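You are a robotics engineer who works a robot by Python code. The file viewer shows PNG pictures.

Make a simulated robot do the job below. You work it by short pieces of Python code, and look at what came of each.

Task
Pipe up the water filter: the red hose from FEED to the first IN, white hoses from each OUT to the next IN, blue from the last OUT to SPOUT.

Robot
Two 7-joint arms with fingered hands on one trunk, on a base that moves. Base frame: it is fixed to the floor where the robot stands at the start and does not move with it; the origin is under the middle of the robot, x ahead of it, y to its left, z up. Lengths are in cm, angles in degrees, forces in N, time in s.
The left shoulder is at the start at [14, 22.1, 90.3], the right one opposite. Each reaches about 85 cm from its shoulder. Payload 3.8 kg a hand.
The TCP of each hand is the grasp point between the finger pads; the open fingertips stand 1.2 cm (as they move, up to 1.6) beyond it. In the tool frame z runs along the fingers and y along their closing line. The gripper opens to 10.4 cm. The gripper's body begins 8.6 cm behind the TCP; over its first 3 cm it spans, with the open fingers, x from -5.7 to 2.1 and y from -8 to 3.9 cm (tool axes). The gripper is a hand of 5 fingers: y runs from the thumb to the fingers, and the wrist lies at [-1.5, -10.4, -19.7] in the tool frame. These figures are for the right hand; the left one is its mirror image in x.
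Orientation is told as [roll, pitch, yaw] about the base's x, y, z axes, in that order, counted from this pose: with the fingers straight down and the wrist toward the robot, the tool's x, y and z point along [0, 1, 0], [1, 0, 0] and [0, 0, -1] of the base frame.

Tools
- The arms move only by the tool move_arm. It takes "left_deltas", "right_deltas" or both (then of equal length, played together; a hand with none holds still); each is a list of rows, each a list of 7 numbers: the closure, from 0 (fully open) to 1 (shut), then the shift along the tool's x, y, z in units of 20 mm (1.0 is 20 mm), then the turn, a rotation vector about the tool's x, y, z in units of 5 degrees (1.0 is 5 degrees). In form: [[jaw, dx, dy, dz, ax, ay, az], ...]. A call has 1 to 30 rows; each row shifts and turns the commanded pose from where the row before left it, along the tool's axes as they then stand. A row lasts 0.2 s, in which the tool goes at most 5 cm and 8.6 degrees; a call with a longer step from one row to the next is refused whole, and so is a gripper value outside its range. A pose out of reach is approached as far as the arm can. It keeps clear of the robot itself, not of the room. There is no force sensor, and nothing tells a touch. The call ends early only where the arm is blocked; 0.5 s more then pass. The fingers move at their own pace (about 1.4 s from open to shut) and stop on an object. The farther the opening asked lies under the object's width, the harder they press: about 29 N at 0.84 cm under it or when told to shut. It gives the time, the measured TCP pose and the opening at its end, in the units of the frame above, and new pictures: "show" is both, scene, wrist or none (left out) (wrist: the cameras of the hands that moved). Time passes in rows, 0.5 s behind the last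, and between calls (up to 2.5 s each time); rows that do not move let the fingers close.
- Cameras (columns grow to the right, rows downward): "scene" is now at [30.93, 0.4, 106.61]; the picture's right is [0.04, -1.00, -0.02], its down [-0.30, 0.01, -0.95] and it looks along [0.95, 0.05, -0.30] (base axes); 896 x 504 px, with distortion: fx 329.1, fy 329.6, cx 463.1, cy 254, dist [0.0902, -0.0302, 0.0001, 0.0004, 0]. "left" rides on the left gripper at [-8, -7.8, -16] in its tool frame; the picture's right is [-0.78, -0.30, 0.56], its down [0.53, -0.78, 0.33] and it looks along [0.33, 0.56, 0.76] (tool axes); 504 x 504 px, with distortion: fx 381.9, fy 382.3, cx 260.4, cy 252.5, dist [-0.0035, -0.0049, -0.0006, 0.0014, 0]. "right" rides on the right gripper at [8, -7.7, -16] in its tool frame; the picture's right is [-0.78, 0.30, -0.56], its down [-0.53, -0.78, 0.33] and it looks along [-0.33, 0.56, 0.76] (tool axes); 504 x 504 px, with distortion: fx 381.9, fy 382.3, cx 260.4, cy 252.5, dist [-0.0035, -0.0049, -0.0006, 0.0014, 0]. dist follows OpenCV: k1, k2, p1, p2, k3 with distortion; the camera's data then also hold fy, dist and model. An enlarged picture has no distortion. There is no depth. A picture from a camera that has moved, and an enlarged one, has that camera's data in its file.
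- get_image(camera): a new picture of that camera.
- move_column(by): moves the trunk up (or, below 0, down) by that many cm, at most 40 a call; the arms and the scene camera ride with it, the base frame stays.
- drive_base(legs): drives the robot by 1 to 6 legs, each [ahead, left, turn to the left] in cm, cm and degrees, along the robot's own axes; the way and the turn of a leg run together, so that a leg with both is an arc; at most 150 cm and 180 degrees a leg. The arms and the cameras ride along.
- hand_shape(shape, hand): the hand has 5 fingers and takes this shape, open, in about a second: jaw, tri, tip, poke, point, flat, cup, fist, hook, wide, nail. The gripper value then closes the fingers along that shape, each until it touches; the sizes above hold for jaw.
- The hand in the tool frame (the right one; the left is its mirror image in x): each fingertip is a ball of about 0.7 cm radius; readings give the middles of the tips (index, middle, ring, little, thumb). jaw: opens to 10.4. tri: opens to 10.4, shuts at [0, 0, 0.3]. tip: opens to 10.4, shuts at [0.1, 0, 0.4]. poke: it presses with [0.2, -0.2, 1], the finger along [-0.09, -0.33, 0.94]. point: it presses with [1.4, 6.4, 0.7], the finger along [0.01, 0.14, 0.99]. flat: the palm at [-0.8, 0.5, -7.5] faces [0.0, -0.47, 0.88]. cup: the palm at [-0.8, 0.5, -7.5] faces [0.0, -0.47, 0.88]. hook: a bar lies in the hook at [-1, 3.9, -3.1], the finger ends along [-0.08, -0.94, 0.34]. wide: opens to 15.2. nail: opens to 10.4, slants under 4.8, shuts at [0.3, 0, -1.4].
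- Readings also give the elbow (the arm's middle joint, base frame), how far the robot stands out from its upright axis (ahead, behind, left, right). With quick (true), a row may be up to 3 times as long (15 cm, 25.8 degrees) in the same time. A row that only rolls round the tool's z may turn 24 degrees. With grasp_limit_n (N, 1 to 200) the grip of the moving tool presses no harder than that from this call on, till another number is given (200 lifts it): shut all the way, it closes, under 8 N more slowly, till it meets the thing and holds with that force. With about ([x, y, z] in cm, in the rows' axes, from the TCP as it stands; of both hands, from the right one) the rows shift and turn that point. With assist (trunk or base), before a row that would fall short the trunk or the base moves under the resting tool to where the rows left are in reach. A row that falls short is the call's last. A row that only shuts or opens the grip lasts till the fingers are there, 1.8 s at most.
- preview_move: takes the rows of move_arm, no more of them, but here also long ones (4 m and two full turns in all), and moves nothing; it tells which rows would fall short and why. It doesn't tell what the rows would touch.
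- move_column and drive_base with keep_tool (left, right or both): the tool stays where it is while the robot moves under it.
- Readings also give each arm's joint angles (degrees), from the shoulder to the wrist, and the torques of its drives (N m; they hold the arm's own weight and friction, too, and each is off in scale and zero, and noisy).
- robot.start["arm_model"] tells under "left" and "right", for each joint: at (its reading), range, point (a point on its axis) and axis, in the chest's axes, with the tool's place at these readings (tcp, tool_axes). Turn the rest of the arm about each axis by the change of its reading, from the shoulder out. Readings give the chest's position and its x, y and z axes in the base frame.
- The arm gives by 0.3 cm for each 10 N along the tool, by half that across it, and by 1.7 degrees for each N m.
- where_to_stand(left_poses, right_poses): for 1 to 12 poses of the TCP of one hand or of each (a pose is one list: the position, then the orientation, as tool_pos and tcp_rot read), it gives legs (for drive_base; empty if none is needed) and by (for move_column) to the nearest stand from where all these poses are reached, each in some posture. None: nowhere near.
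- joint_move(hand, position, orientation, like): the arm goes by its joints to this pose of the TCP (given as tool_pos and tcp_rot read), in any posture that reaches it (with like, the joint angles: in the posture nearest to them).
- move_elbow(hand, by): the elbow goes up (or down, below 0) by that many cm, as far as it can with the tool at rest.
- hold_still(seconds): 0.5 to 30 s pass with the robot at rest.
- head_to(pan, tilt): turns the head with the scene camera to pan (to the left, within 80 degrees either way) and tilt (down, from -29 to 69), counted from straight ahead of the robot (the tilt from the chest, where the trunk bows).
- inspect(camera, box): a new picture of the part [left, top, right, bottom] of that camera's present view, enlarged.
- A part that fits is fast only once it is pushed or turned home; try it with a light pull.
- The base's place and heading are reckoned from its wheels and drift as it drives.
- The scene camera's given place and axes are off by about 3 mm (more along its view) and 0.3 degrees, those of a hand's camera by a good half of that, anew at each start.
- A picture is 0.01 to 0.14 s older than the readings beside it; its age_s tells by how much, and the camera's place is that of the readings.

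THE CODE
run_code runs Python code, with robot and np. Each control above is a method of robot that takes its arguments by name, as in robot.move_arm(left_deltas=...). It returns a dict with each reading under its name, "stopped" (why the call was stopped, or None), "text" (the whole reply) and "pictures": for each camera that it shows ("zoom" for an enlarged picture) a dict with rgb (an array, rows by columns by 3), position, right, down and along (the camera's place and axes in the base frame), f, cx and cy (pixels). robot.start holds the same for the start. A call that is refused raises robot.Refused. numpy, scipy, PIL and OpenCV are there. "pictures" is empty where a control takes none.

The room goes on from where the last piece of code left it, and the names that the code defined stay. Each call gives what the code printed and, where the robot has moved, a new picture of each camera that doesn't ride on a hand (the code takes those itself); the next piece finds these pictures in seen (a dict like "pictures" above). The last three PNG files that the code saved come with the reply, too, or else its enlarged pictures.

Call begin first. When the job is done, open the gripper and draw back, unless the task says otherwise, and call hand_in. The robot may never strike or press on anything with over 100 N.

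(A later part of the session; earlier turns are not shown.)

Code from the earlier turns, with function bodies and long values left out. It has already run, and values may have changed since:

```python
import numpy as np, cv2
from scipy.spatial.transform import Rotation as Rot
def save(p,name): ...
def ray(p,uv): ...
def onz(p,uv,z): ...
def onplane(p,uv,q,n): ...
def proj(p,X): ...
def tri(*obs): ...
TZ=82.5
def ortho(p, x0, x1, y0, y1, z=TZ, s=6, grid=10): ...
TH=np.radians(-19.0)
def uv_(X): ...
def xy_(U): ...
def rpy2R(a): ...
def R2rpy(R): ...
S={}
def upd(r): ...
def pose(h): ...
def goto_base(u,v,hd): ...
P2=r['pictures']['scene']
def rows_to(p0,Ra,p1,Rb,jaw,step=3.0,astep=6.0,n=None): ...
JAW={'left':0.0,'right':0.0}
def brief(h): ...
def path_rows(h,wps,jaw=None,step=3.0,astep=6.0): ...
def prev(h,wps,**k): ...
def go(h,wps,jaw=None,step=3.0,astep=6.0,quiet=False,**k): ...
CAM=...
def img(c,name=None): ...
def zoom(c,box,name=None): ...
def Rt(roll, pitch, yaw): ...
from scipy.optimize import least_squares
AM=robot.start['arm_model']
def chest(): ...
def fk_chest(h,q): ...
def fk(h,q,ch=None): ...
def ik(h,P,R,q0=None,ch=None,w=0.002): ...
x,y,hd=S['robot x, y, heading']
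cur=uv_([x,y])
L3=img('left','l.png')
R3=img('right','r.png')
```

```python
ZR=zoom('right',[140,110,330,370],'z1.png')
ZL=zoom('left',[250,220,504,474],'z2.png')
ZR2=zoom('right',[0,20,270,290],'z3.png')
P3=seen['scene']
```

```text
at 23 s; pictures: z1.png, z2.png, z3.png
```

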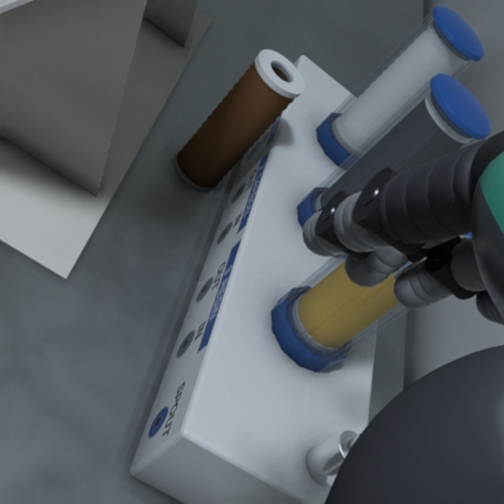

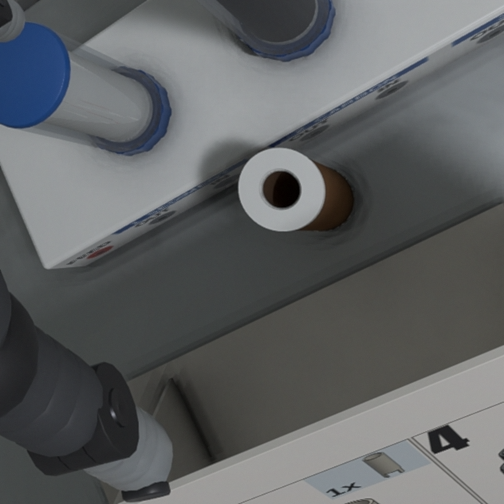

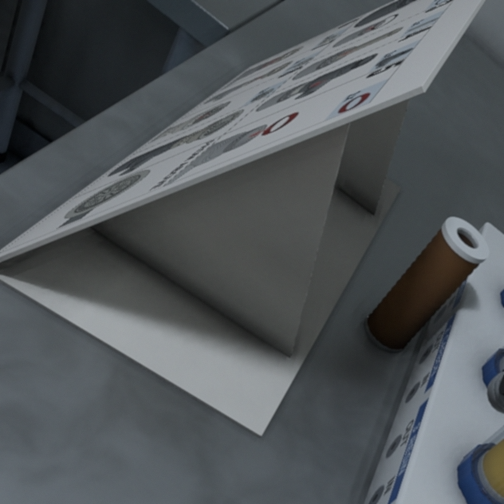

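```python
def T(n,*o):
    X,e=tri(*o);print(n,uv_(X),e);return X
T('cart top',(ZR,(280,73)),(ZL,(282,189)))
print('cart bottom',uv_(onz(ZR,(200,168),TZ)),uv_(onz(ZL,(322,198),TZ)))
T('IN2',(ZR,(224,234)),(ZL,(391,89)))
T('OUT2',(ZR,(238,193)),(ZL,(315,131)))
T('OUT3',(ZR,(204,290)),(ZL,(490,35)))
T('IN3',(ZR,(184,344)),(P3,(455,296.5)))
T('SPOUT',(ZR,(158,422)),(P3,(483.5,299)))
T('corner',(ZR,(131,473)),(P3,(495.5,305.5)))
T('corner top',(ZR,(183,434)),(P3,(497,278)))
T('corner topL',(ZR,(301,56)),(ZL,(47,268)))
T('cardBR',(ZR2,(261,435)),(P3,(443,333)))
T('cardTR',(ZR2,(424,92)),(P3,(431,237)))
T('cardFR',(R3,(0,163)),(P3,(425,429)))
T('cardTL',(R3,(272,-3)),(P3,(163,226)))
print('BL',uv_(onz(ZR2,(400,187),TZ+.3)),'strut1',uv_(onz(ZR2,(292,355),TZ+.3)),'strut2',uv_(onz(ZR2,(374,214),TZ+.3)),uv_(onz(ZL,(215,462),TZ+.3)), 'FL',uv_(onz(P3,(167,411),TZ)))
T('cap3',(L3,(487,102)),(P3,(443,206)))
T('cap2',(L3,(361,190)),(P3,(386,204)),(R3,(342,165)))
T('cap1',(L3,(260,258)),(P3,(330,203)),(R3,(342,127)))
T('red1 tip',(R3,(80,350)),(P3,(516,339)))
T('red2 tip',(R3,(76,419)),(P3,(545,331)))
nU=xy_([1,0,0])
for n,uv in dict(FEED=(98,253),OUT1=(162,217),IN1=(232,180)).items(): print(n,uv_(onz(ZL,uv,85.0)))
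```

```text
cart top [82.47 80.44 94.98] [0.11, 0.11]
cart bottom [82.74 81.26 82.5 ] [82.6  80.36 82.5 ]
IN2 [86.18 72.93 84.71] [0.08, 0.08]
OUT2 [86.11 78.22 84.93] [0.13, 0.13]
OUT3 [86.21 66.57 84.47] [0.03, 0.03]
IN3 [86.07 60.81 85.03] [0.2, 0.2]
SPOUT [86.21 54.49 84.75] [0.12, 0.12]
corner [86.36 51.74 82.85] [0.13, 0.13]
corner top [86.32 51.42 90.16] [0.77, 0.77]
corner topL [86.13 98.13 88.93] [0.12, 0.12]
cardBR [77.48 62.36 82.73] [0.2, 0.2]
cardTR [ 73.22  62.55 108.72] [0.1, 0.1]
cardFR [58.74 62.74 82.55] [0.22, 0.22]
cardTL [ 73.07 103.92 107.93] [0.67, 0.67]
BL [ 77.19 104.29  82.8 ] strut1 [76.4  70.73 82.8 ] strut2 [76.26 95.87 82.8 ] [70.81 95.36 82.8 ] FL [ 58.73 104.68  82.5 ]
cap3 [ 92.41  63.72 104.25] [0.04, 0.04]
cap2 [ 92.4   75.62 104.12] [0.05, 0.1, 0.08]
cap1 [ 92.43  87.54 104.08] [0.04, 0.17, 0.14]
red1 tip [77.12 47.46 82.83] [0.26, 0.26]
red2 tip [79.83 41.48 82.81] [0.23, 0.23]
FEED [86.16 95.78 85.  ]
OUT1 [86.19 90.17 85.  ]
IN1 [86.07 84.54 85.  ]
at 23 s; pictures: none, as the robot has not moved
```

```python
def grip(h,j,**k):
    JAW[h]=j
    r=upd(robot.move_arm(**{h+'_deltas':[[j,0,0,0,0,0,0]]},**k));return r
upd(robot.head_to(pan=-20,tilt=20))
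ims=[]
for sh in['tri','tip','nail','jaw']:
    upd(robot.hand_shape(shape=sh,hand='right'))
    print(sh,'open',S['right_width'],S['right_fingertips'])
    for j in(0.65,0.85):
        grip('right',j);print(sh,j,S['right_width'],S['right_fingertips'])
    p=img('scene');c=proj(p,pose('right')[0])
    a=zoom('scene',[c[0]-60,c[1]-80,c[0]+80,c[1]+30])['rgb'];b=img('right')['rgb']
    a=cv2.resize(a,(int(a.shape[1]*504/a.shape[0]),504))
    ims.append(np.hstack([a,b]))
    grip('right',0)
save(np.vstack(ims[:2]),'a.png');save(np.vstack(ims[2:]),'b.png')
```

```text
tri open 10.22 [[0.96, 5.87, 0.34], [-0.91, 5.89, 0.34], [-2.55, -0.69, -5.22], [-3.74, -0.93, -5.46], [-0.02, -5.88, 0.2]]
tri 0.65 3.84 [[0.8, 2.53, 0.29], [-0.88, 2.52, 0.29], [-2.47, -0.72, -5.41], [-3.6, -0.91, -6.21], [-0.04, -2.58, 0.24]]
tri 0.85 1.38 [[0.83, 1.36, 0.41], [-0.92, 1.51, 0.34], [-2.47, -0.72, -5.41], [-3.71, -0.81, -6.28], [0.03, -1.49, 0.3]]
tip open 9.2 [[0.08, 5.87, 0.19], [-0.89, -0.39, -4.51], [-2.47, -0.72, -5.41], [-3.71, -0.81, -6.28], [-0.01, -5.98, 0.01]]
tip 0.65 3.74 [[0.12, 2.43, 0.37], [-0.92, -0.4, -4.65], [-2.54, -0.71, -5.57], [-3.71, -0.81, -6.28], [0.01, -2.64, 0.26]]
tip 0.85 1.57 [[0.08, 1.4, 0.4], [-0.92, -0.4, -4.65], [-2.48, -0.75, -5.53], [-3.63, -0.89, -6.14], [-0.01, -1.47, 0.34]]
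nail open 9.66 [[-0.03, 5.73, 0.22], [-0.92, -0.4, -4.65], [-2.48, -0.75, -5.53], [-3.76, -0.83, -6.21], [-0.07, -5.9, 0.19]]
nail 0.65 3.18 [[0.29, 1.8, -1.52], [-0.96, -0.35, -4.89], [-2.5, -0.72, -5.63], [-3.63, -0.81, -6.28], [0.2, -2.18, -1.65]]
nail 0.85 1.66 [[0.35, 1.3, -1.43], [-0.88, -0.43, -4.64], [-2.43, -0.74, -5.48], [-3.76, -0.83, -6.19], [0.15, -1.59, -1.57]]
jaw open 9.13 [[0.61, 5.83, 0.24], [-1.07, 5.23, 0.44], [-2.85, 5.01, 0.23], [-4.31, 4.67, -1.58], [0.04, -5.84, 0.05]]
jaw 0.65 3.8 [[0.6, 2.56, 0.37], [-1.13, 2.53, 0.43], [-2.71, 2.58, 0.04], [-4.24, 2.8, -1.26], [0.09, -2.52, 0.26]]
jaw 0.85 1.4 [[0.6, 1.44, 0.39], [-1.08, 1.54, 0.43], [-2.68, 1.49, 0.06], [-4.23, 1.63, -1.18], [0.06, -1.53, 0.32]]
at 59 s; pictures: scene, a.png, b.png
```

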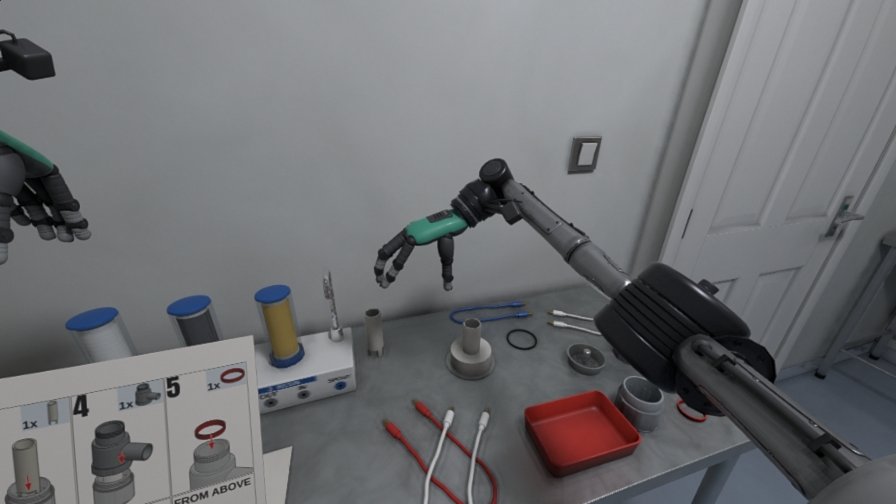

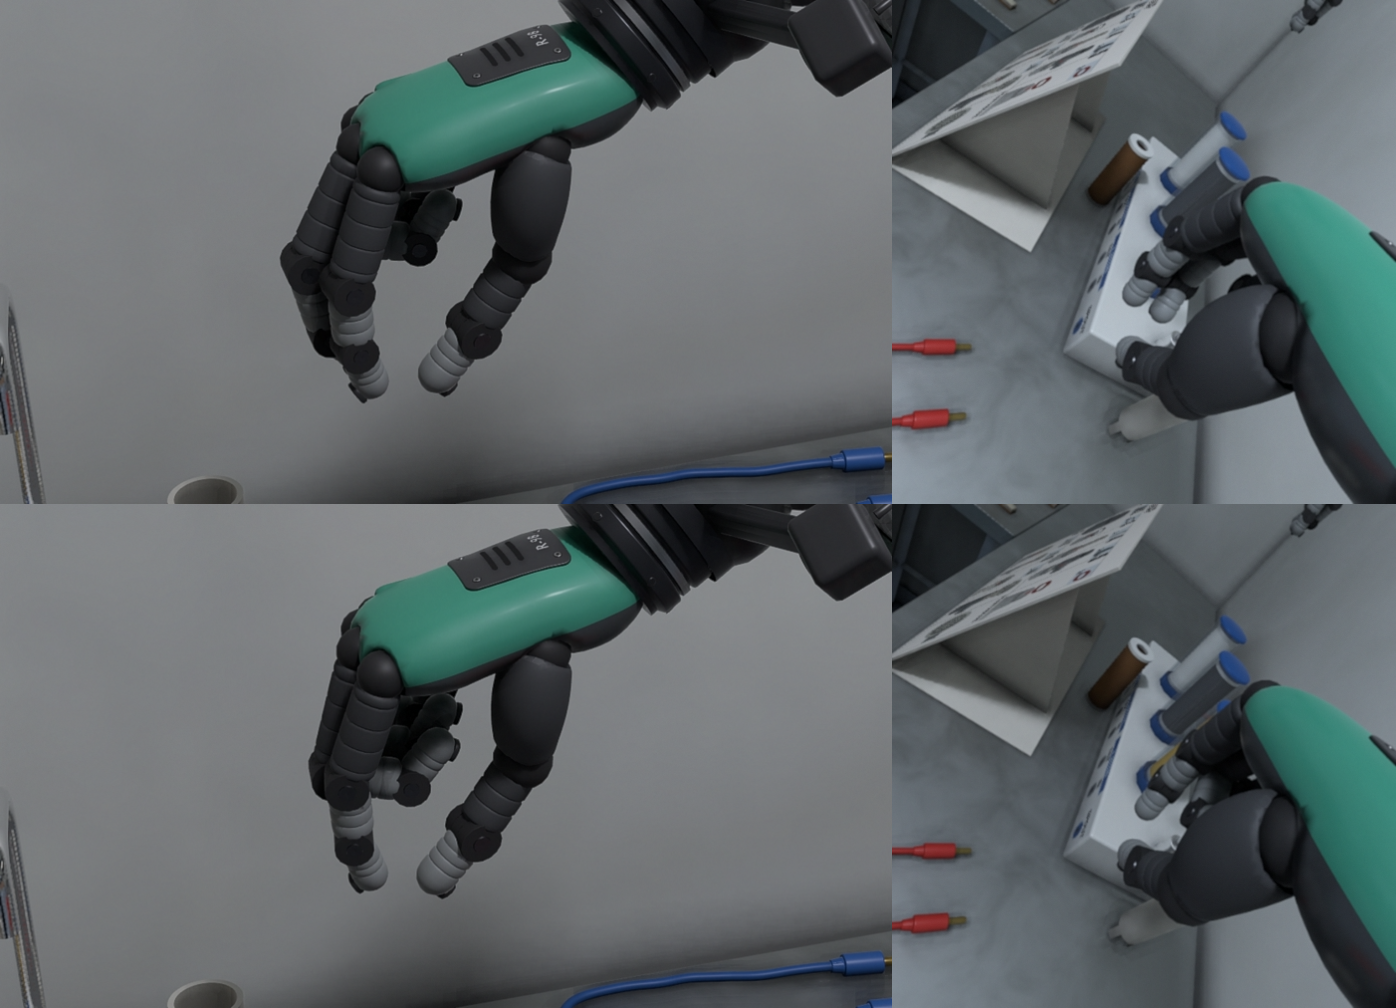

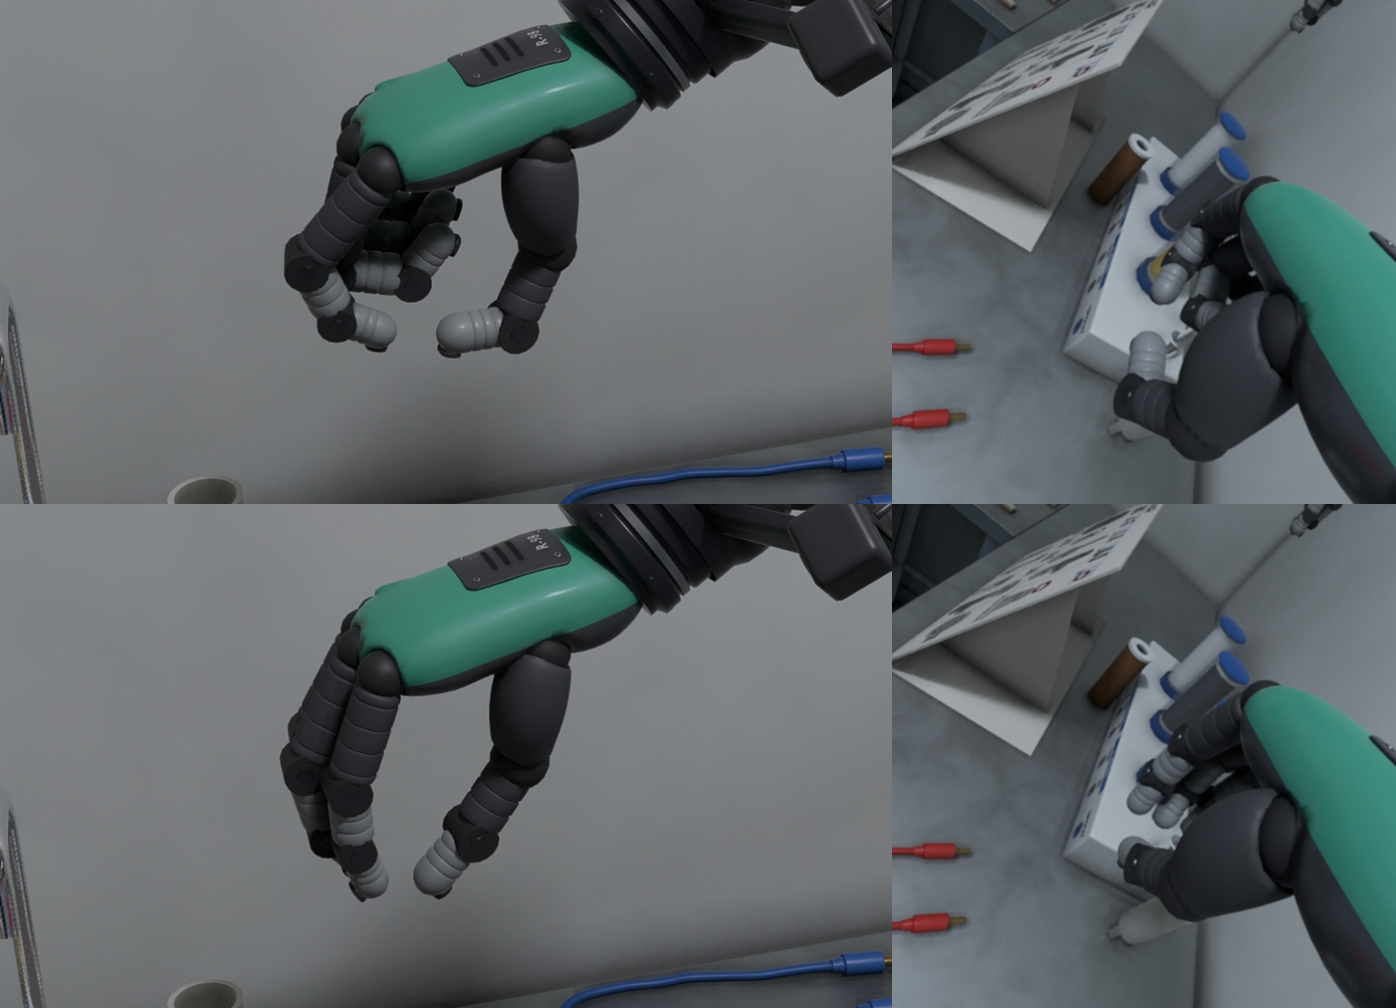

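```python
Zp=zoom('right',[0,325,110,435],'z1.png')
r=upd(robot.head_to(pan=25,tilt=25));P4=r['pictures']['scene']
def ortho_t(p,u0,u1,v0,v1,z=TZ,s=6,grid=10):
    us=np.arange(u1,u0,-1/s);vs=np.arange(v1,v0,-1/s)
    U,V=np.meshgrid(us,vs,indexing='ij');c,s_=np.cos(TH),np.sin(TH)
    pts=np.stack([(U*c-V*s_).ravel(),(U*s_+V*c).ravel(),np.full(U.size,z)],1)
    uv=proj(p,pts).reshape(U.shape+(2,)).astype(np.float32)
    cc=((pts-p['position'])@p['along']).reshape(U.shape);uv[cc<=1]=-1
    im=cv2.remap(np.ascontiguousarray(p['rgb']),uv[...,0],uv[...,1],cv2.INTER_CUBIC)
    for x in np.arange(np.ceil(u0/grid)*grid,u1,grid):
        r_=int(round((u1-x)*s));cv2.putText(im,'%d'%x,(2,r_+4),0,0.4,(255,255,0),1)
        for y in np.arange(np.ceil(v0/grid)*grid,v1,grid):
            cv2.drawMarker(im,(int(round((v1-y)*s)),r_),(0,255,255),0,3,1)
    for y in np.arange(np.ceil(v0/grid)*grid,v1,grid):
        cv2.putText(im,'%d'%y,(int((v1-y)*s)-8,12),0,0.4,(255,255,0),1)
    return im
save(ortho_t(Zp,68,82,38,52,z=TZ+.7,s=50,grid=1),'z2.png')
save(ortho_t(P4,30,120,30,190),'z3.png')
```

```text
at 61 s; pictures: scene, z1.png, z2.png, z3.png
```

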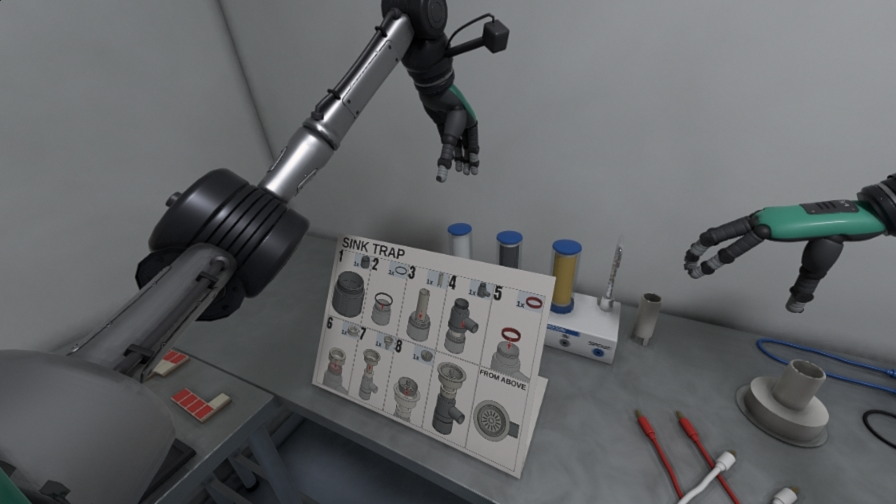

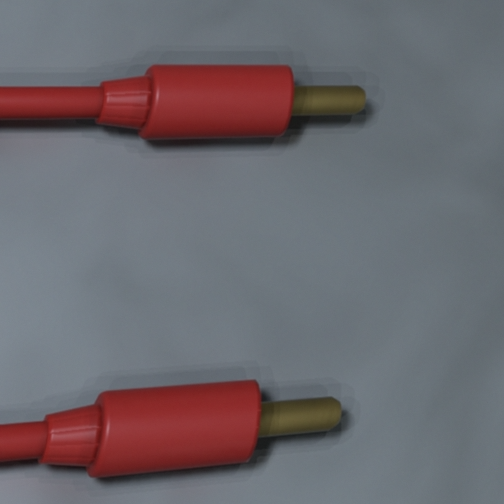

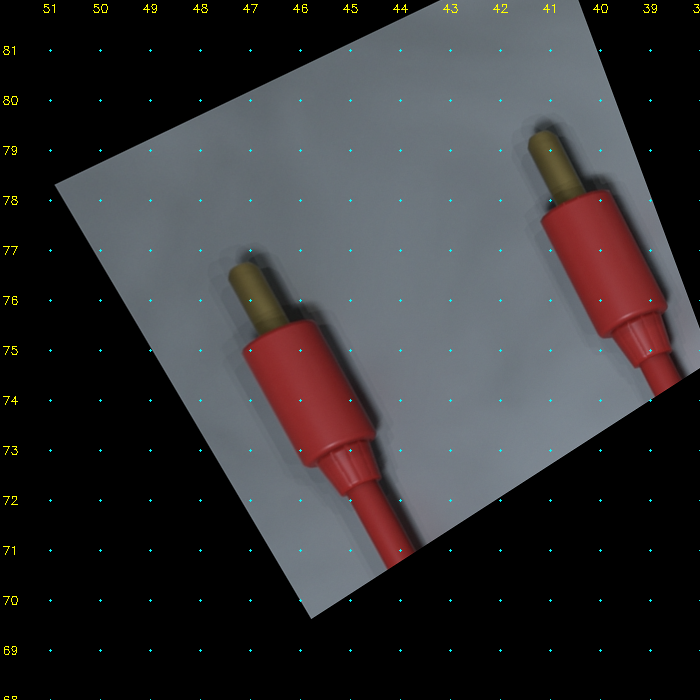

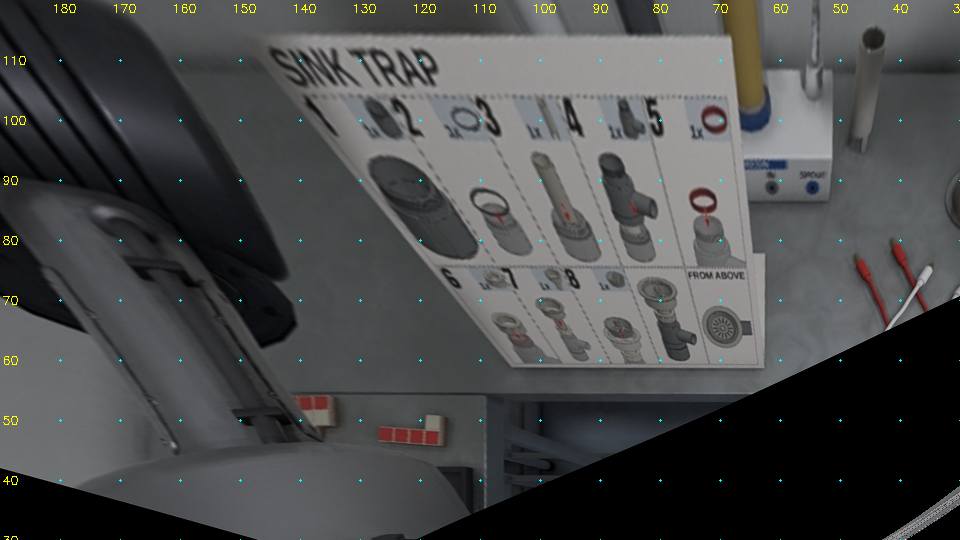

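```python
save(ortho_t(P2,30,120,30,190),'z3.png')
Zc=zoom('scene',[490,250,590,350],'z1.png')
# card slope
b=np.array([58.7,82.55]);t=np.array([73.2,108.7]);d=t-b;print(np.linalg.norm(d),np.degrees(np.arctan2(d[0],d[1])))
for v in(84,125,130):
  for pit in(29,15,0):
    print(v,pit,ik('left',xy_([72,v,106.5]),Rt(0,pit,0)))
```

```text
29.90104513223577 29.00807513455063
84 29 (array([  76.7 ,   45.45,  -45.66,   78.02,   65.83, -109.1 ,   21.05]), np.float64(0.0005540995410682794), np.float64(0.0006034320533967322))
84 15 (array([ 70.26,  55.2 , -43.18,  94.09,  65.8 , -96.84,  26.61]), np.float64(0.0007914855801555385), np.float64(0.0011368908518411905))
84 0 (array([ 65.89,  67.74, -45.56, 108.57,  64.09, -78.74,  33.95]), np.float64(0.001069573786369528), np.float64(0.0018230163631816002))
125 29 (array([ 99.24,  49.27, -42.34,  10.95,  44.85, -85.97, -42.42]), np.float64(6.570903041700019), np.float64(9.352868964670968))
125 15 (array([ 98.66,  52.42, -40.81,  10.95,  54.  , -79.39, -45.45]), np.float64(4.1858615741059095), np.float64(5.939120391939239))
125 0 (array([ 96.02,  55.86, -36.18,  10.97,  64.08, -72.81, -51.22]), np.float64(1.8629826137326213), np.float64(2.602910801730349))
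130 29 (array([ 98.51,  51.64, -38.33,  10.95,  41.37, -82.76, -45.58]), np.float64(8.91396060613684), np.float64(12.682514015465436))
130 15 (array([ 97.74,  54.78, -37.25,  10.95,  51.56, -76.41, -48.47]), np.float64(6.671765262833048), np.float64(9.403512514220308))
130 0 (array([ 94.92,  58.15, -33.74,  10.96,  63.3 , -70.02, -54.02]), np.float64(4.510132007053504), np.float64(6.226577314913115))
at 61 s; pictures: z3.png, z1.png
```

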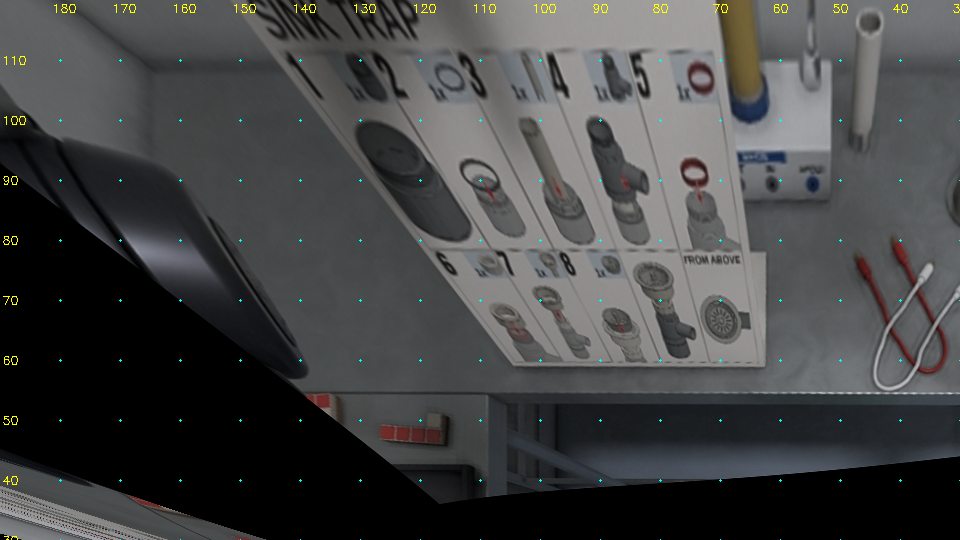

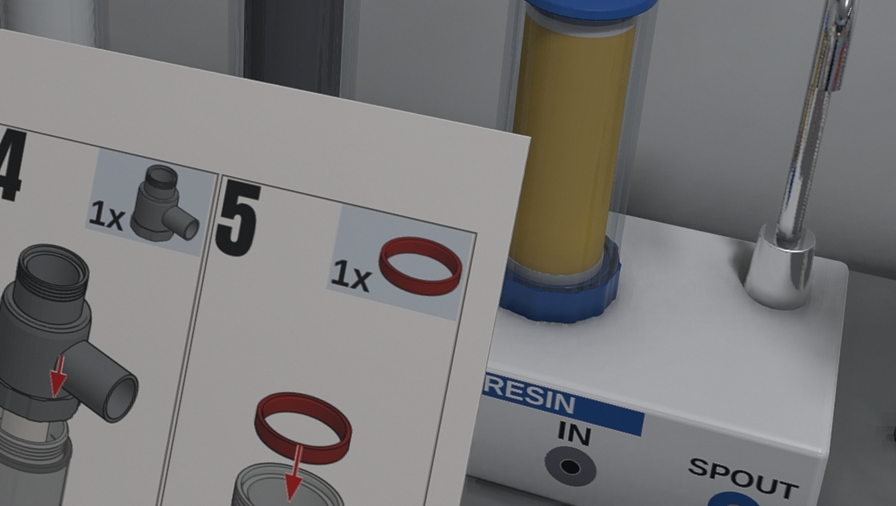

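```python
def drive_to(u,v,hd=0,**k):
    x,y,h=S['robot x, y, heading'];d=xy_([u,v])-np.array([x,y]);a=np.radians(h)
    ah,lf=d[0]*np.cos(a)+d[1]*np.sin(a),-d[0]*np.sin(a)+d[1]*np.cos(a)
    r=upd(robot.drive_base(legs=[[float(ah),float(lf),0]],**k))
    dh=np.degrees(TH)+hd-S['robot x, y, heading'][2]
    if abs(dh)>1.5: r=upd(robot.drive_base(legs=[[0,0,float(dh)]],**k))
    print('base',uv_(S['robot x, y, heading'][:2]),S['robot x, y, heading'][2]-np.degrees(TH),S['stands out']);return r
go('right',[(xy_([65,30,115]),Rt(0,-15,45))])
go('left',[(xy_([72,70,120]),Rt(0,15,0))])
drive_to(18,69)
r=upd(robot.head_to(pan=10,tilt=25));P5=r['pictures']['scene']
L5=img('left','l.png');R5=img('right','r.png')
```

```text
right uvz [ 64.78  30.03 114.82] rpy [0.1, -15.3, 25.8] w 10.26 elbow [ 28.89   2.38 119.03] q [64.0, 81.4, -37.1, 119.0, 104.2, -59.7, -8.2] t 63.0
left uvz [ 72.    70.09 120.29] rpy [0.0, 15.2, -18.9] w 10.39 elbow [ 46.79  90.65 124.25] q [102.5, 37.3, -62.6, 84.4, 76.3, -106.8, 42.3] t 64.7
base [18.07 69.04] 0.5 [61.6, 35.1, 45.2, 58.1]
at 68 s; pictures: scene, l.png, r.png
```

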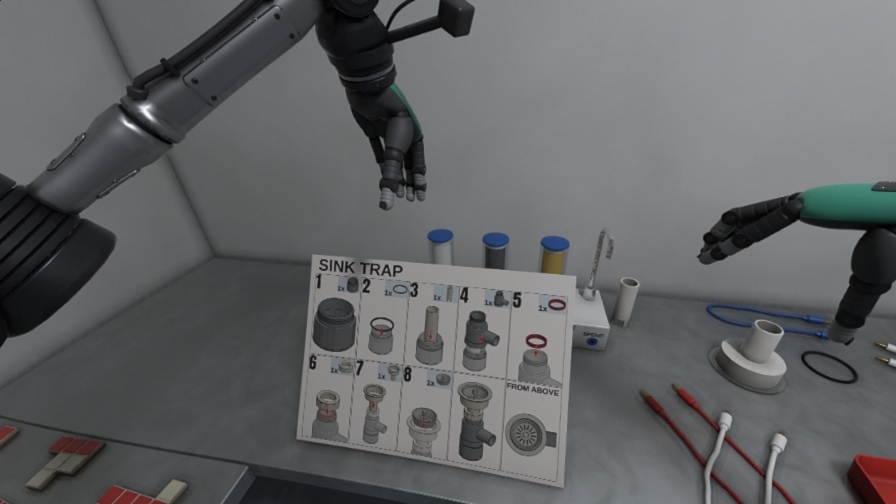

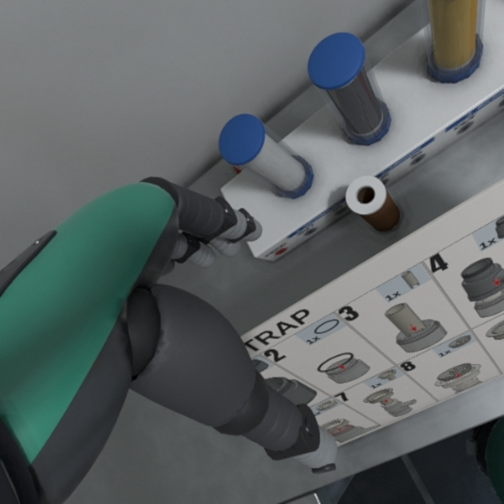

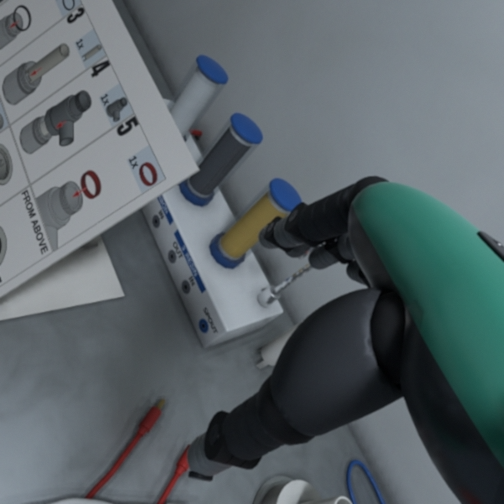

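```python
T('cap3',(R5,(285,193)),(P5,(555,243)))
T('cap2',(L5,(336,60)),(P5,(496,239)),(R5,(246,129)))
T('cap1',(L5,(242,138)),(P5,(441,235)),(R5,(212,69)))
T('spout',(R5,(204,326)),(P5,(592.5,341)))
T('cardTR',(R5,(198,169)),(P5,(576,277)))
T('cardBR',(R5,(124,296)),(R5,(124,296.1)),(P5,(576,277))) if 0 else None
print('BR',uv_(onz(R5,(124,296),82.7)),'FR',uv_(onz(P5,(563,487),TZ)),'FL',uv_(onz(P5,(297,439),TZ)),'TL',uv_(onz(P5,(313,255),108.7)),'TR',uv_(onz(P5,(576,277),108.7)))
print('top edge L5',uv_(onz(L5,(504,179),108.7)),uv_(onz(L5,(243,332),108.7)))
print('cart',uv_(onz(L5,(366,195),95)))
for v in(84,125,135):
  for pit in(29,15):
    print(v,pit,ik('left',xy_([72,v,106.5]),Rt(0,pit,0)))
```

```text
cap3 [ 91.86  63.71 104.34] [0.02, 0.02]
cap2 [ 92.29  75.43 104.12] [0.3, 0.05, 0.26]
cap1 [ 92.02  87.16 104.38] [0.34, 0.07, 0.3]
spout [86.01 54.35 84.99] [0.16, 0.16]
cardTR [ 73.13  62.41 108.76] [0.01, 0.01]
BR [77.09 62.18 82.7 ] FR [58.85 62.3  82.5 ] FL [ 58.81 104.14  82.5 ] TL [ 73.28 103.85 108.7 ] TR [ 73.24  62.39 108.7 ]
top edge L5 [ 73.48  71.83 108.7 ] [ 73.78  94.17 108.7 ]
cart [82.63 80.14 95.  ]
84 29 (array([  91.07,   32.15,  -68.35,   77.62,   76.56, -102.3 ,   41.74]), np.float64(0.00012713555737394936), np.float64(0.00011813863339051525))
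84 15 (array([ 88.99,  40.16, -68.14,  94.  ,  69.17, -93.97,  48.67]), np.float64(0.0002075335174967734), np.float64(0.00045759265961189233))
125 29 (array([102.63,  39.56, -69.32,  11.56,  69.98, -93.46, -29.06]), np.float64(0.1460368879278438), np.float64(0.20368588002979868))
125 15 (array([ 89.68,  63.3 , -62.15,  53.27,  78.79, -85.25, -12.84]), np.float64(0.0008841397715520624), np.float64(0.0013263772418546753))
135 29 (array([102.36,  46.04, -65.24,  10.97,  65.68, -88.21, -36.68]), np.float64(4.095545509272616), np.float64(5.804293885686579))
135 15 (array([102.1 ,  49.18, -63.63,  11.  ,  73.51, -81.18, -39.9 ]), np.float64(1.5090980748662048), np.float64(2.1477903074174396))
at 68 s; pictures: none, as the robot has not moved
```

```python
r=upd(robot.move_column(by=-10,keep_tool='both'));print(S['chest position'],S['chest axes'],S['trunk travel left (down, up)']);brief('left');brief('right')
upd(robot.hand_shape(shape='tri',hand='left'))
Rc=Rt(0,24,0);dz=Rc[:,2]
G=xy_([71.9,82,106.0])
print(prev('left',[(G-8*dz,Rc),(G,Rc),(G+xy_([0,45,0]),Rc)]))
go('left',[(G-8*dz,Rc)],jaw=0.5)
go('left',[(G,Rc)],step=1.5)
img('left','l.png');img('right','r.png')
```

```text
[42.41, 58.54, 109.73] [[0.9267, -0.313, -0.2079], [0.3199, 0.9474, 0.0], [0.197, -0.0665, 0.9781]] [-17.3, 28.3]
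left uvz [ 70.94  86.49 120.28] rpy [-0.1, 15.2, -18.7] w 10.39 elbow [ 48.3  104.91 119.88] q [124.4, 32.5, -63.8, 74.5, 83.1, -115.5, 40.5] t 69.8
right uvz [ 63.85  46.42 115.1 ] rpy [0.1, -15.4, 26.1] w 10.26 elbow [ 35.5   19.69 109.45] q [88.4, 73.8, -32.9, 113.7, 107.3, -79.2, -0.2] t 69.8
every row is in reach
left fingertips at the last pose, as now bent (base frame): [[114.0, 94.1, 103.4], [114.6, 95.7, 103.2], [111.5, 98.6, 110.8], [111.9, 99.6, 111.5], [104.2, 98.4, 108.2]]
left uvz [ 75.2   81.95 113.33] rpy [-0.3, 23.9, -19.0] w 5.17 elbow [ 50.13 101.11 120.08] q [124.3, 24.5, -78.7, 63.0, 91.0, -107.1, 39.2] t 72.0
left uvz [ 71.79  81.99 105.97] rpy [0.4, 24.0, -18.8] w 5.15 elbow [ 49.41 106.04 116.71] q [118.2, 34.9, -80.2, 84.3, 91.2, -102.0, 49.2] t 73.8
at 74 s; pictures: scene, l.png, r.png
```

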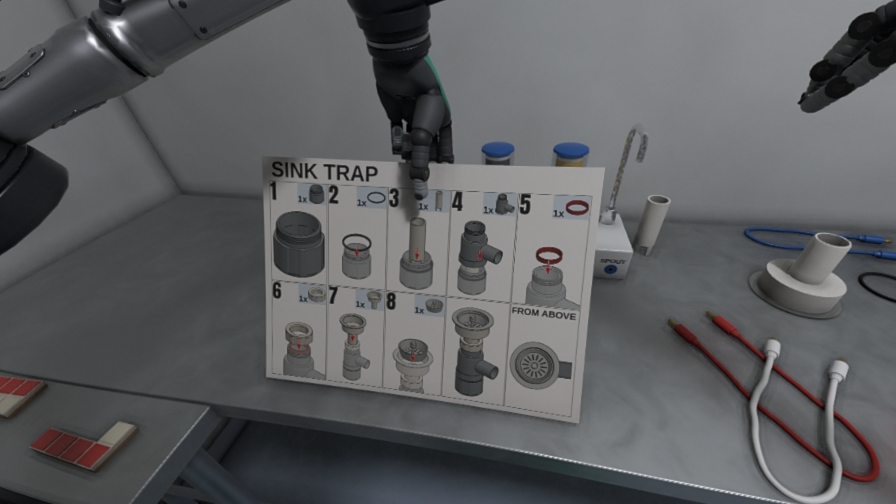

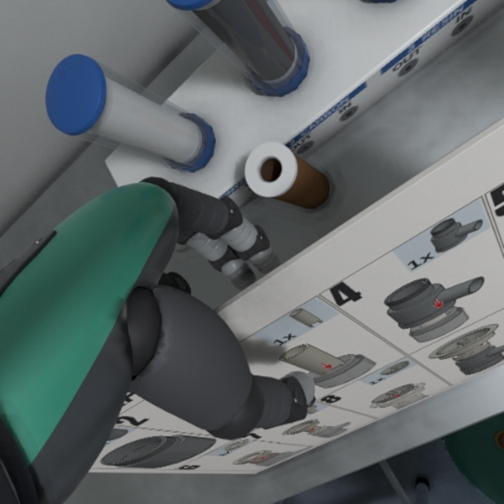

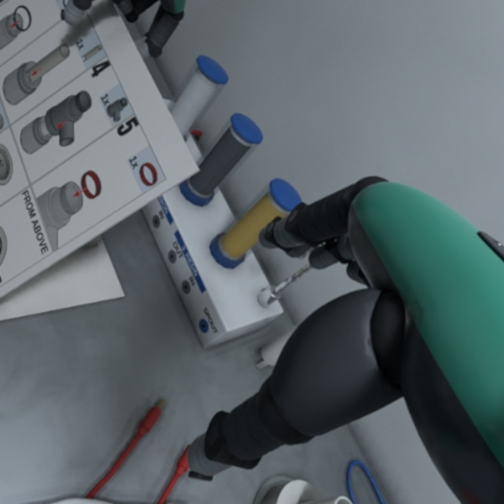

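```python
A=img('scene');B=img('right')
grip('left',1.0,grasp_limit_n=10);print(S['left_width'],S['left_fingertips'],S['left_joint torques'])
A1=img('scene')
p,R=pose('left')
go('left',[(p+xy_([0,1.0,0]),R)],step=0.3);print(S['left_width'],S['left_fingertips'],S['left_joint torques'])
A2=img('scene');B2=img('right')
save(np.hstack([B['rgb'],B2['rgb'],(B['rgb']//2+B2['rgb']//2)]),'a.png')
```

```text
0.03 [[-0.84, 0.59, 0.37], [0.9, 0.6, 0.44], [2.56, -0.7, -5.64], [3.74, -0.86, -6.16], [0.03, -0.84, 0.29]] [21.19, 0.45, 7.01, -1.59, -0.14, 0.26, -0.02]
left uvz [ 71.89  82.98 105.95] rpy [0.4, 24.0, -18.8] w 0.03 elbow [ 49.12 106.65 116.73] q [118.0, 36.1, -80.0, 84.6, 91.1, -102.2, 48.3] t 77.8
0.03 [[-0.77, 0.51, 0.31], [0.84, 0.5, 0.41], [2.49, -0.55, -6.44], [3.7, -0.6, -7.02], [0.02, -0.79, 0.26]] [22.35, -0.24, 7.72, -1.57, 0.05, 0.23, 0.0]
at 78 s; pictures: scene, a.png
```

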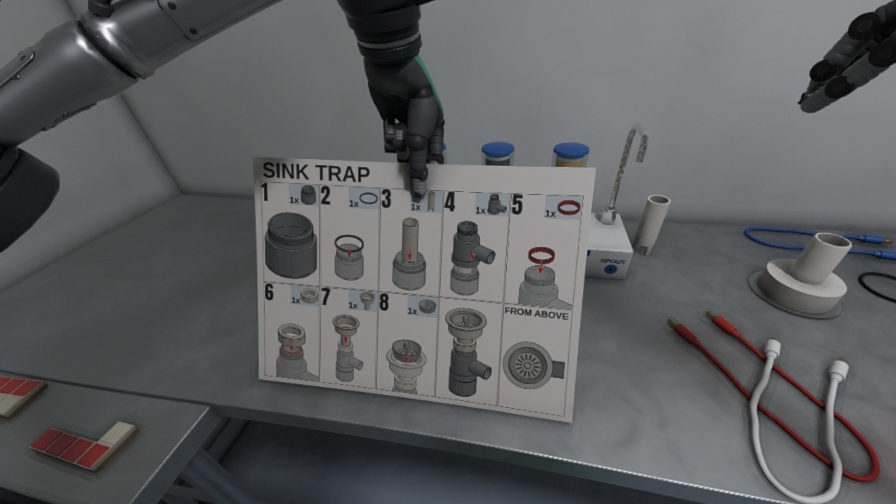

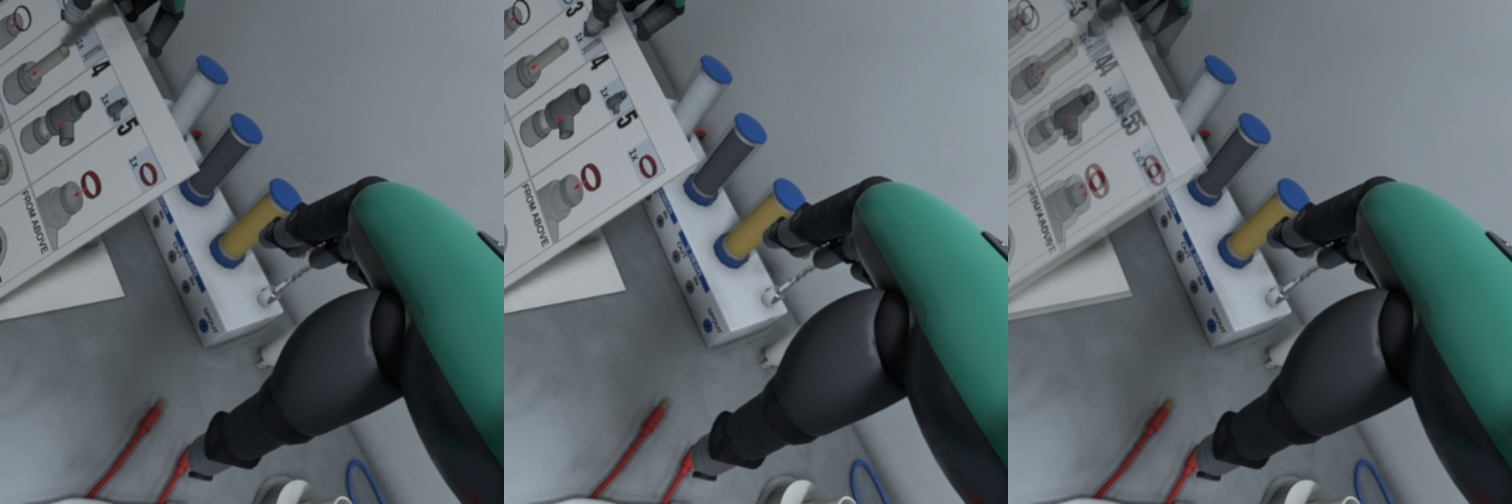

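```python
CARD_G0=G.copy()
p,R=pose('left')
go('left',[(p+xy_([0,14.0,0.1]),R)],step=0.8);print(S['left_width'],S['left_fingertips'],S['left_joint torques'])
img('left','l.png')
```

```text
left uvz [ 71.85  97.2  106.07] rpy [0.4, 24.0, -18.8] w 0.03 elbow [ 44.03 112.95 114.69] q [117.9, 52.4, -79.4, 84.5, 90.2, -103.0, 31.9] t 81.8
0.03 [[-0.91, 0.63, 0.35], [0.84, 0.53, 0.39], [2.52, -0.39, -6.53], [3.7, -0.6, -7.02], [-0.09, -0.85, 0.39]] [20.29, -1.05, 7.84, -0.76, 0.13, 0.13, -0.05]
at 82 s; pictures: scene, l.png
```

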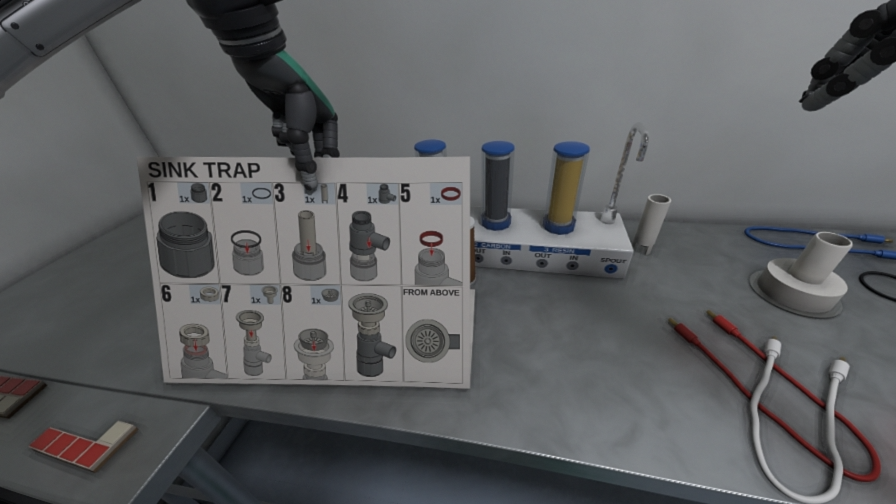

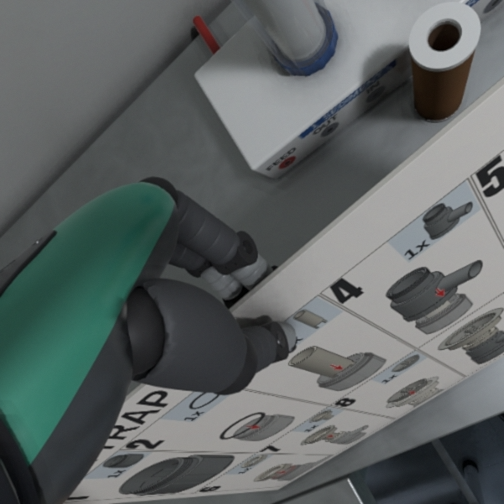

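```python
P=seen['scene']
FR=uv_(onz(P,(470,387),TZ));FL=uv_(onz(P,(163,382),TZ));print(FR,FL,np.degrees(np.arctan2(FR[0]-FL[0],FL[1]-FR[1])))
print('BR',uv_(onz(P,(475,289),82.7)),'TR',uv_(onz(P,(470,157),108.7)),uv_(onz(P,(139,157),108.7)))
z=zoom('scene',[430,190,530,320],'z.png')
```

```text
[61.06 75.91 82.5 ] [ 56.17 117.71  82.5 ] 6.670192205546039
BR [79.75 77.97 82.7 ] TR [ 75.26  77.55 108.7 ] [ 70.39 118.29 108.7 ]
at 82 s; pictures: z.png
```

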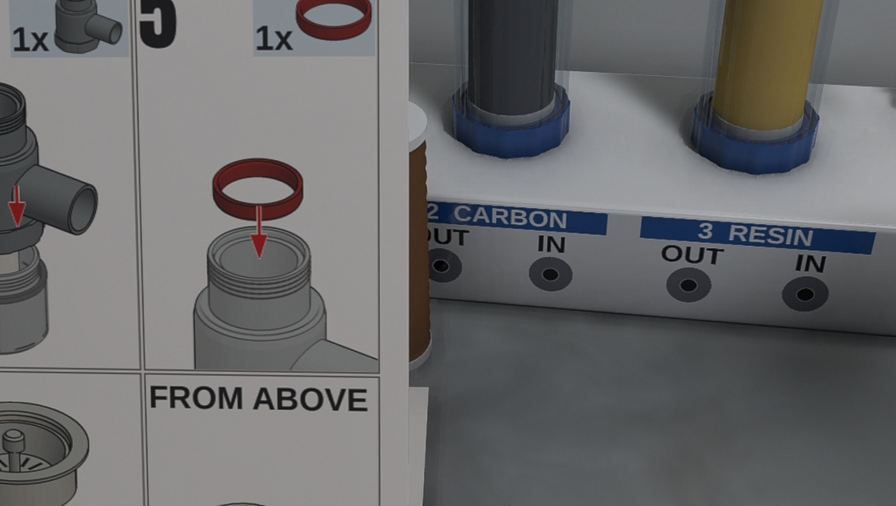

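```python
def Rz(a): return Rot.from_euler('z',a,degrees=True).as_matrix()
p,R=pose('left')
go('left',[(p+xy_([-0.3,0,-0.15]),Rz(-9)@R)],step=0.8,astep=2,grasp_limit_n=16)
A=img('scene','a.png')
p,R=pose('left')
go('left',[(p+xy_([0,8,0]),R)],step=0.8)
```

```text
left uvz [ 71.74  97.16 106.15] rpy [0.4, 24.0, -27.7] w 0.03 elbow [ 43.89 113.06 114.69] q [117.0, 52.5, -78.3, 84.5, 91.5, -102.4, 23.4] t 83.1
left uvz [ 71.64 104.99 106.07] rpy [0.3, 24.1, -28.1] w 0.03 elbow [ 41.78 114.85 114.21] q [116.2, 58.2, -77.7, 78.8, 89.9, -102.9, 11.4] t 85.6
at 86 s; pictures: scene, a.png
```

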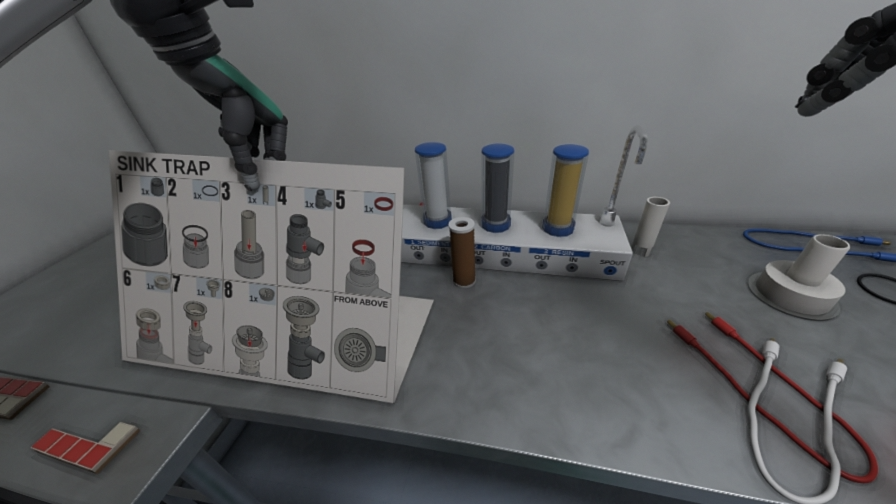

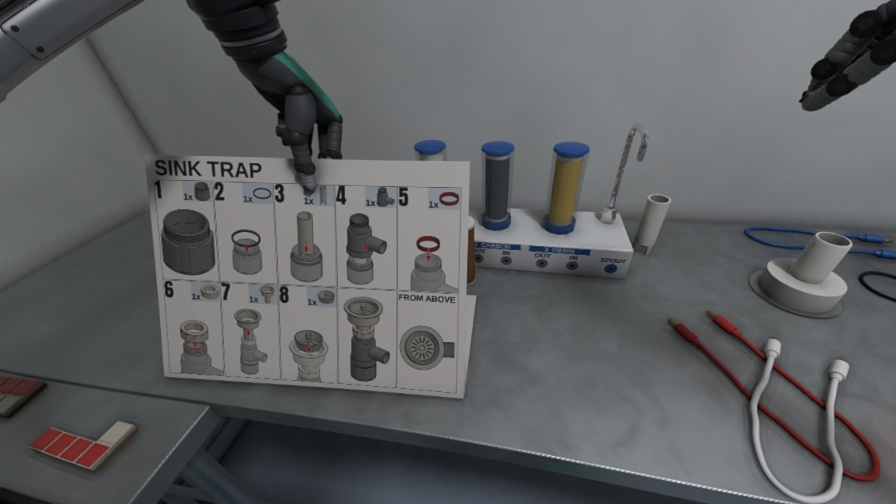

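```python
p,R=pose('left')
for d in(22,25,28): print(d,prev('left',[(p+xy_([0,d,0]),R)]).split('\n')[0])
go('left',[(p+xy_([0,22,0]),R)],step=0.8)
```

```text
22 every row is in reach
25 left hand would fall short: row 2 (row 2: the arm is stretched; short by 2.2 cm and 0.0 degrees; no clear posture reaches the last pose from here; it does with the base 10.0 cm ahead and 0.0 to the left; it does with the tool turned by [24.0, -13.0, -12.0] degrees about the base axes; with assist the robot looks for a place from which the rows are in reach)
28 left hand would fall short: row 2 (row 2: the arm is stretched; short by 5.1 cm and 0.0 degrees; no clear posture reaches the last pose from here; it does with the base 7.1 cm ahead and 7.1 to the left; it does with the tool turned by [24.0, -13.0, -12.0] degrees about the base axes; with assist the robot looks for a place from which the rows are in reach)
left uvz [ 71.74 127.   105.86] rpy [0.3, 24.1, -28.2] w 0.03 elbow [ 44.93 111.37 116.86] q [122.1, 48.1, -79.1, 21.9, 78.3, -101.4, -36.2] t 92.2
at 92 s; pictures: scene
```

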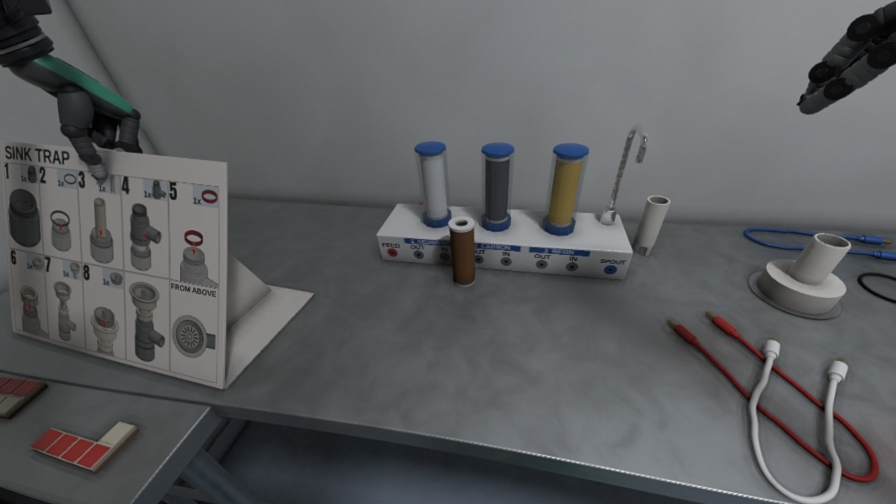

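```python
grip('left',0.65)
p,R=pose('left')
Rc=Rt(0,24,-4)
go('left',[(p+xy_([0.1,-9,0.1]),Rc)],step=1.5)
grip('left',1.0,grasp_limit_n=16)
p,R=pose('left')
go('left',[(p+xy_([0,7,0]),Rz(-4)@R)],step=0.8)
grip('left',0.55)
p,R=pose('left')
go('left',[(p+xy_([0,-3,0]),R),(p+xy_([0,-8,0])-7*R[:,2],R)],step=1.5)
```

```text
left uvz [ 71.89 117.99 105.93] rpy [-0.1, 24.2, -22.8] w 3.73 elbow [ 41.15 115.31 114.25] q [119.0, 60.0, -79.2, 58.2, 85.1, -103.2, -6.0] t 96.0
left uvz [ 71.91 125.02 106.11] rpy [-0.2, 24.1, -26.8] w 0.0 elbow [ 43.47 113.11 115.74] q [121.7, 52.9, -80.2, 33.7, 81.4, -102.5, -27.3] t 100.8
left uvz [ 74.79 116.92 112.41] rpy [-0.2, 24.1, -26.9] w 4.78 elbow [ 45.98 108.93 119.18] q [126.6, 42.0, -78.5, 30.8, 79.6, -107.7, -19.5] t 104.9
at 105 s; pictures: scene
```

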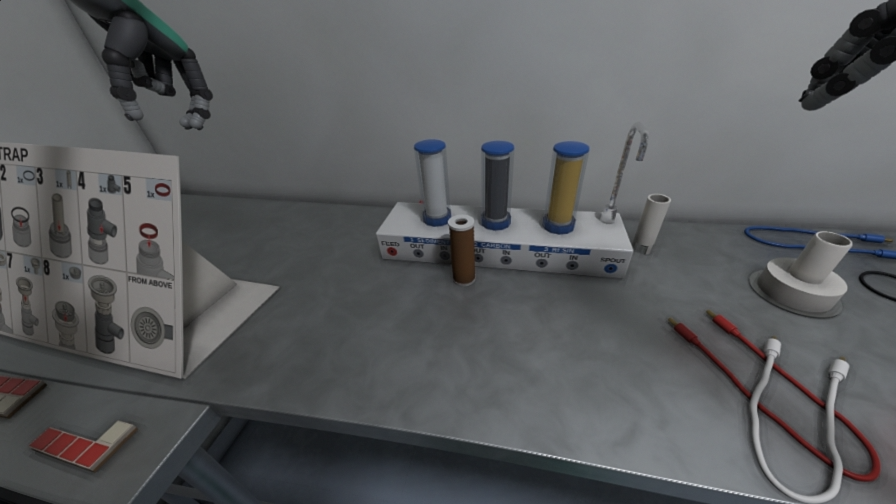

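```python
for yaw in(0,20,40):
    print(yaw,prev('left',[(xy_([76,100,115]),Rt(0,10,0)),(xy_([82.5,80.3,104]),Rt(0,0,yaw)),(xy_([82.5,80.3,93.3]),Rt(0,0,yaw)),(xy_([80,90,96]),Rt(0,0,yaw)),(xy_([89,105,93.3]),Rt(0,0,yaw))]).split('\n')[0])
go('left',[(xy_([76,100,115]),Rt(0,10,0)),(xy_([80,81,108]),Rt(0,0,10)),(xy_([81,80.3,101]),Rt(0,0,10))],jaw=0.45)
Lc=img('left','l.png');Rc_=img('right');Pc_=img('scene')
c=proj(Pc_,xy_([82.5,80.3,90]));Zs=zoom('scene',[c[0]-100,c[1]-55,c[0]+100,c[1]+55],'z1.png')
c=proj(Rc_,xy_([82.5,80.3,90]));print(c);Zr=zoom('right',[c[0]-70,c[1]-70,c[0]+70,c[1]+70],'z2.png')
```

```text
0 every row is in reach
20 every row is in reach
40 every row is in reach
left uvz [ 80.82  80.02 100.94] rpy [0.2, -0.3, -9.2] w 5.53 elbow [ 50.12 105.18 114.31] q [115.1, 33.3, -87.1, 89.3, 66.9, -84.6, 65.2] t 108.7
[134.04 163.16]
at 109 s; pictures: scene, l.png, z1.png, z2.png
```

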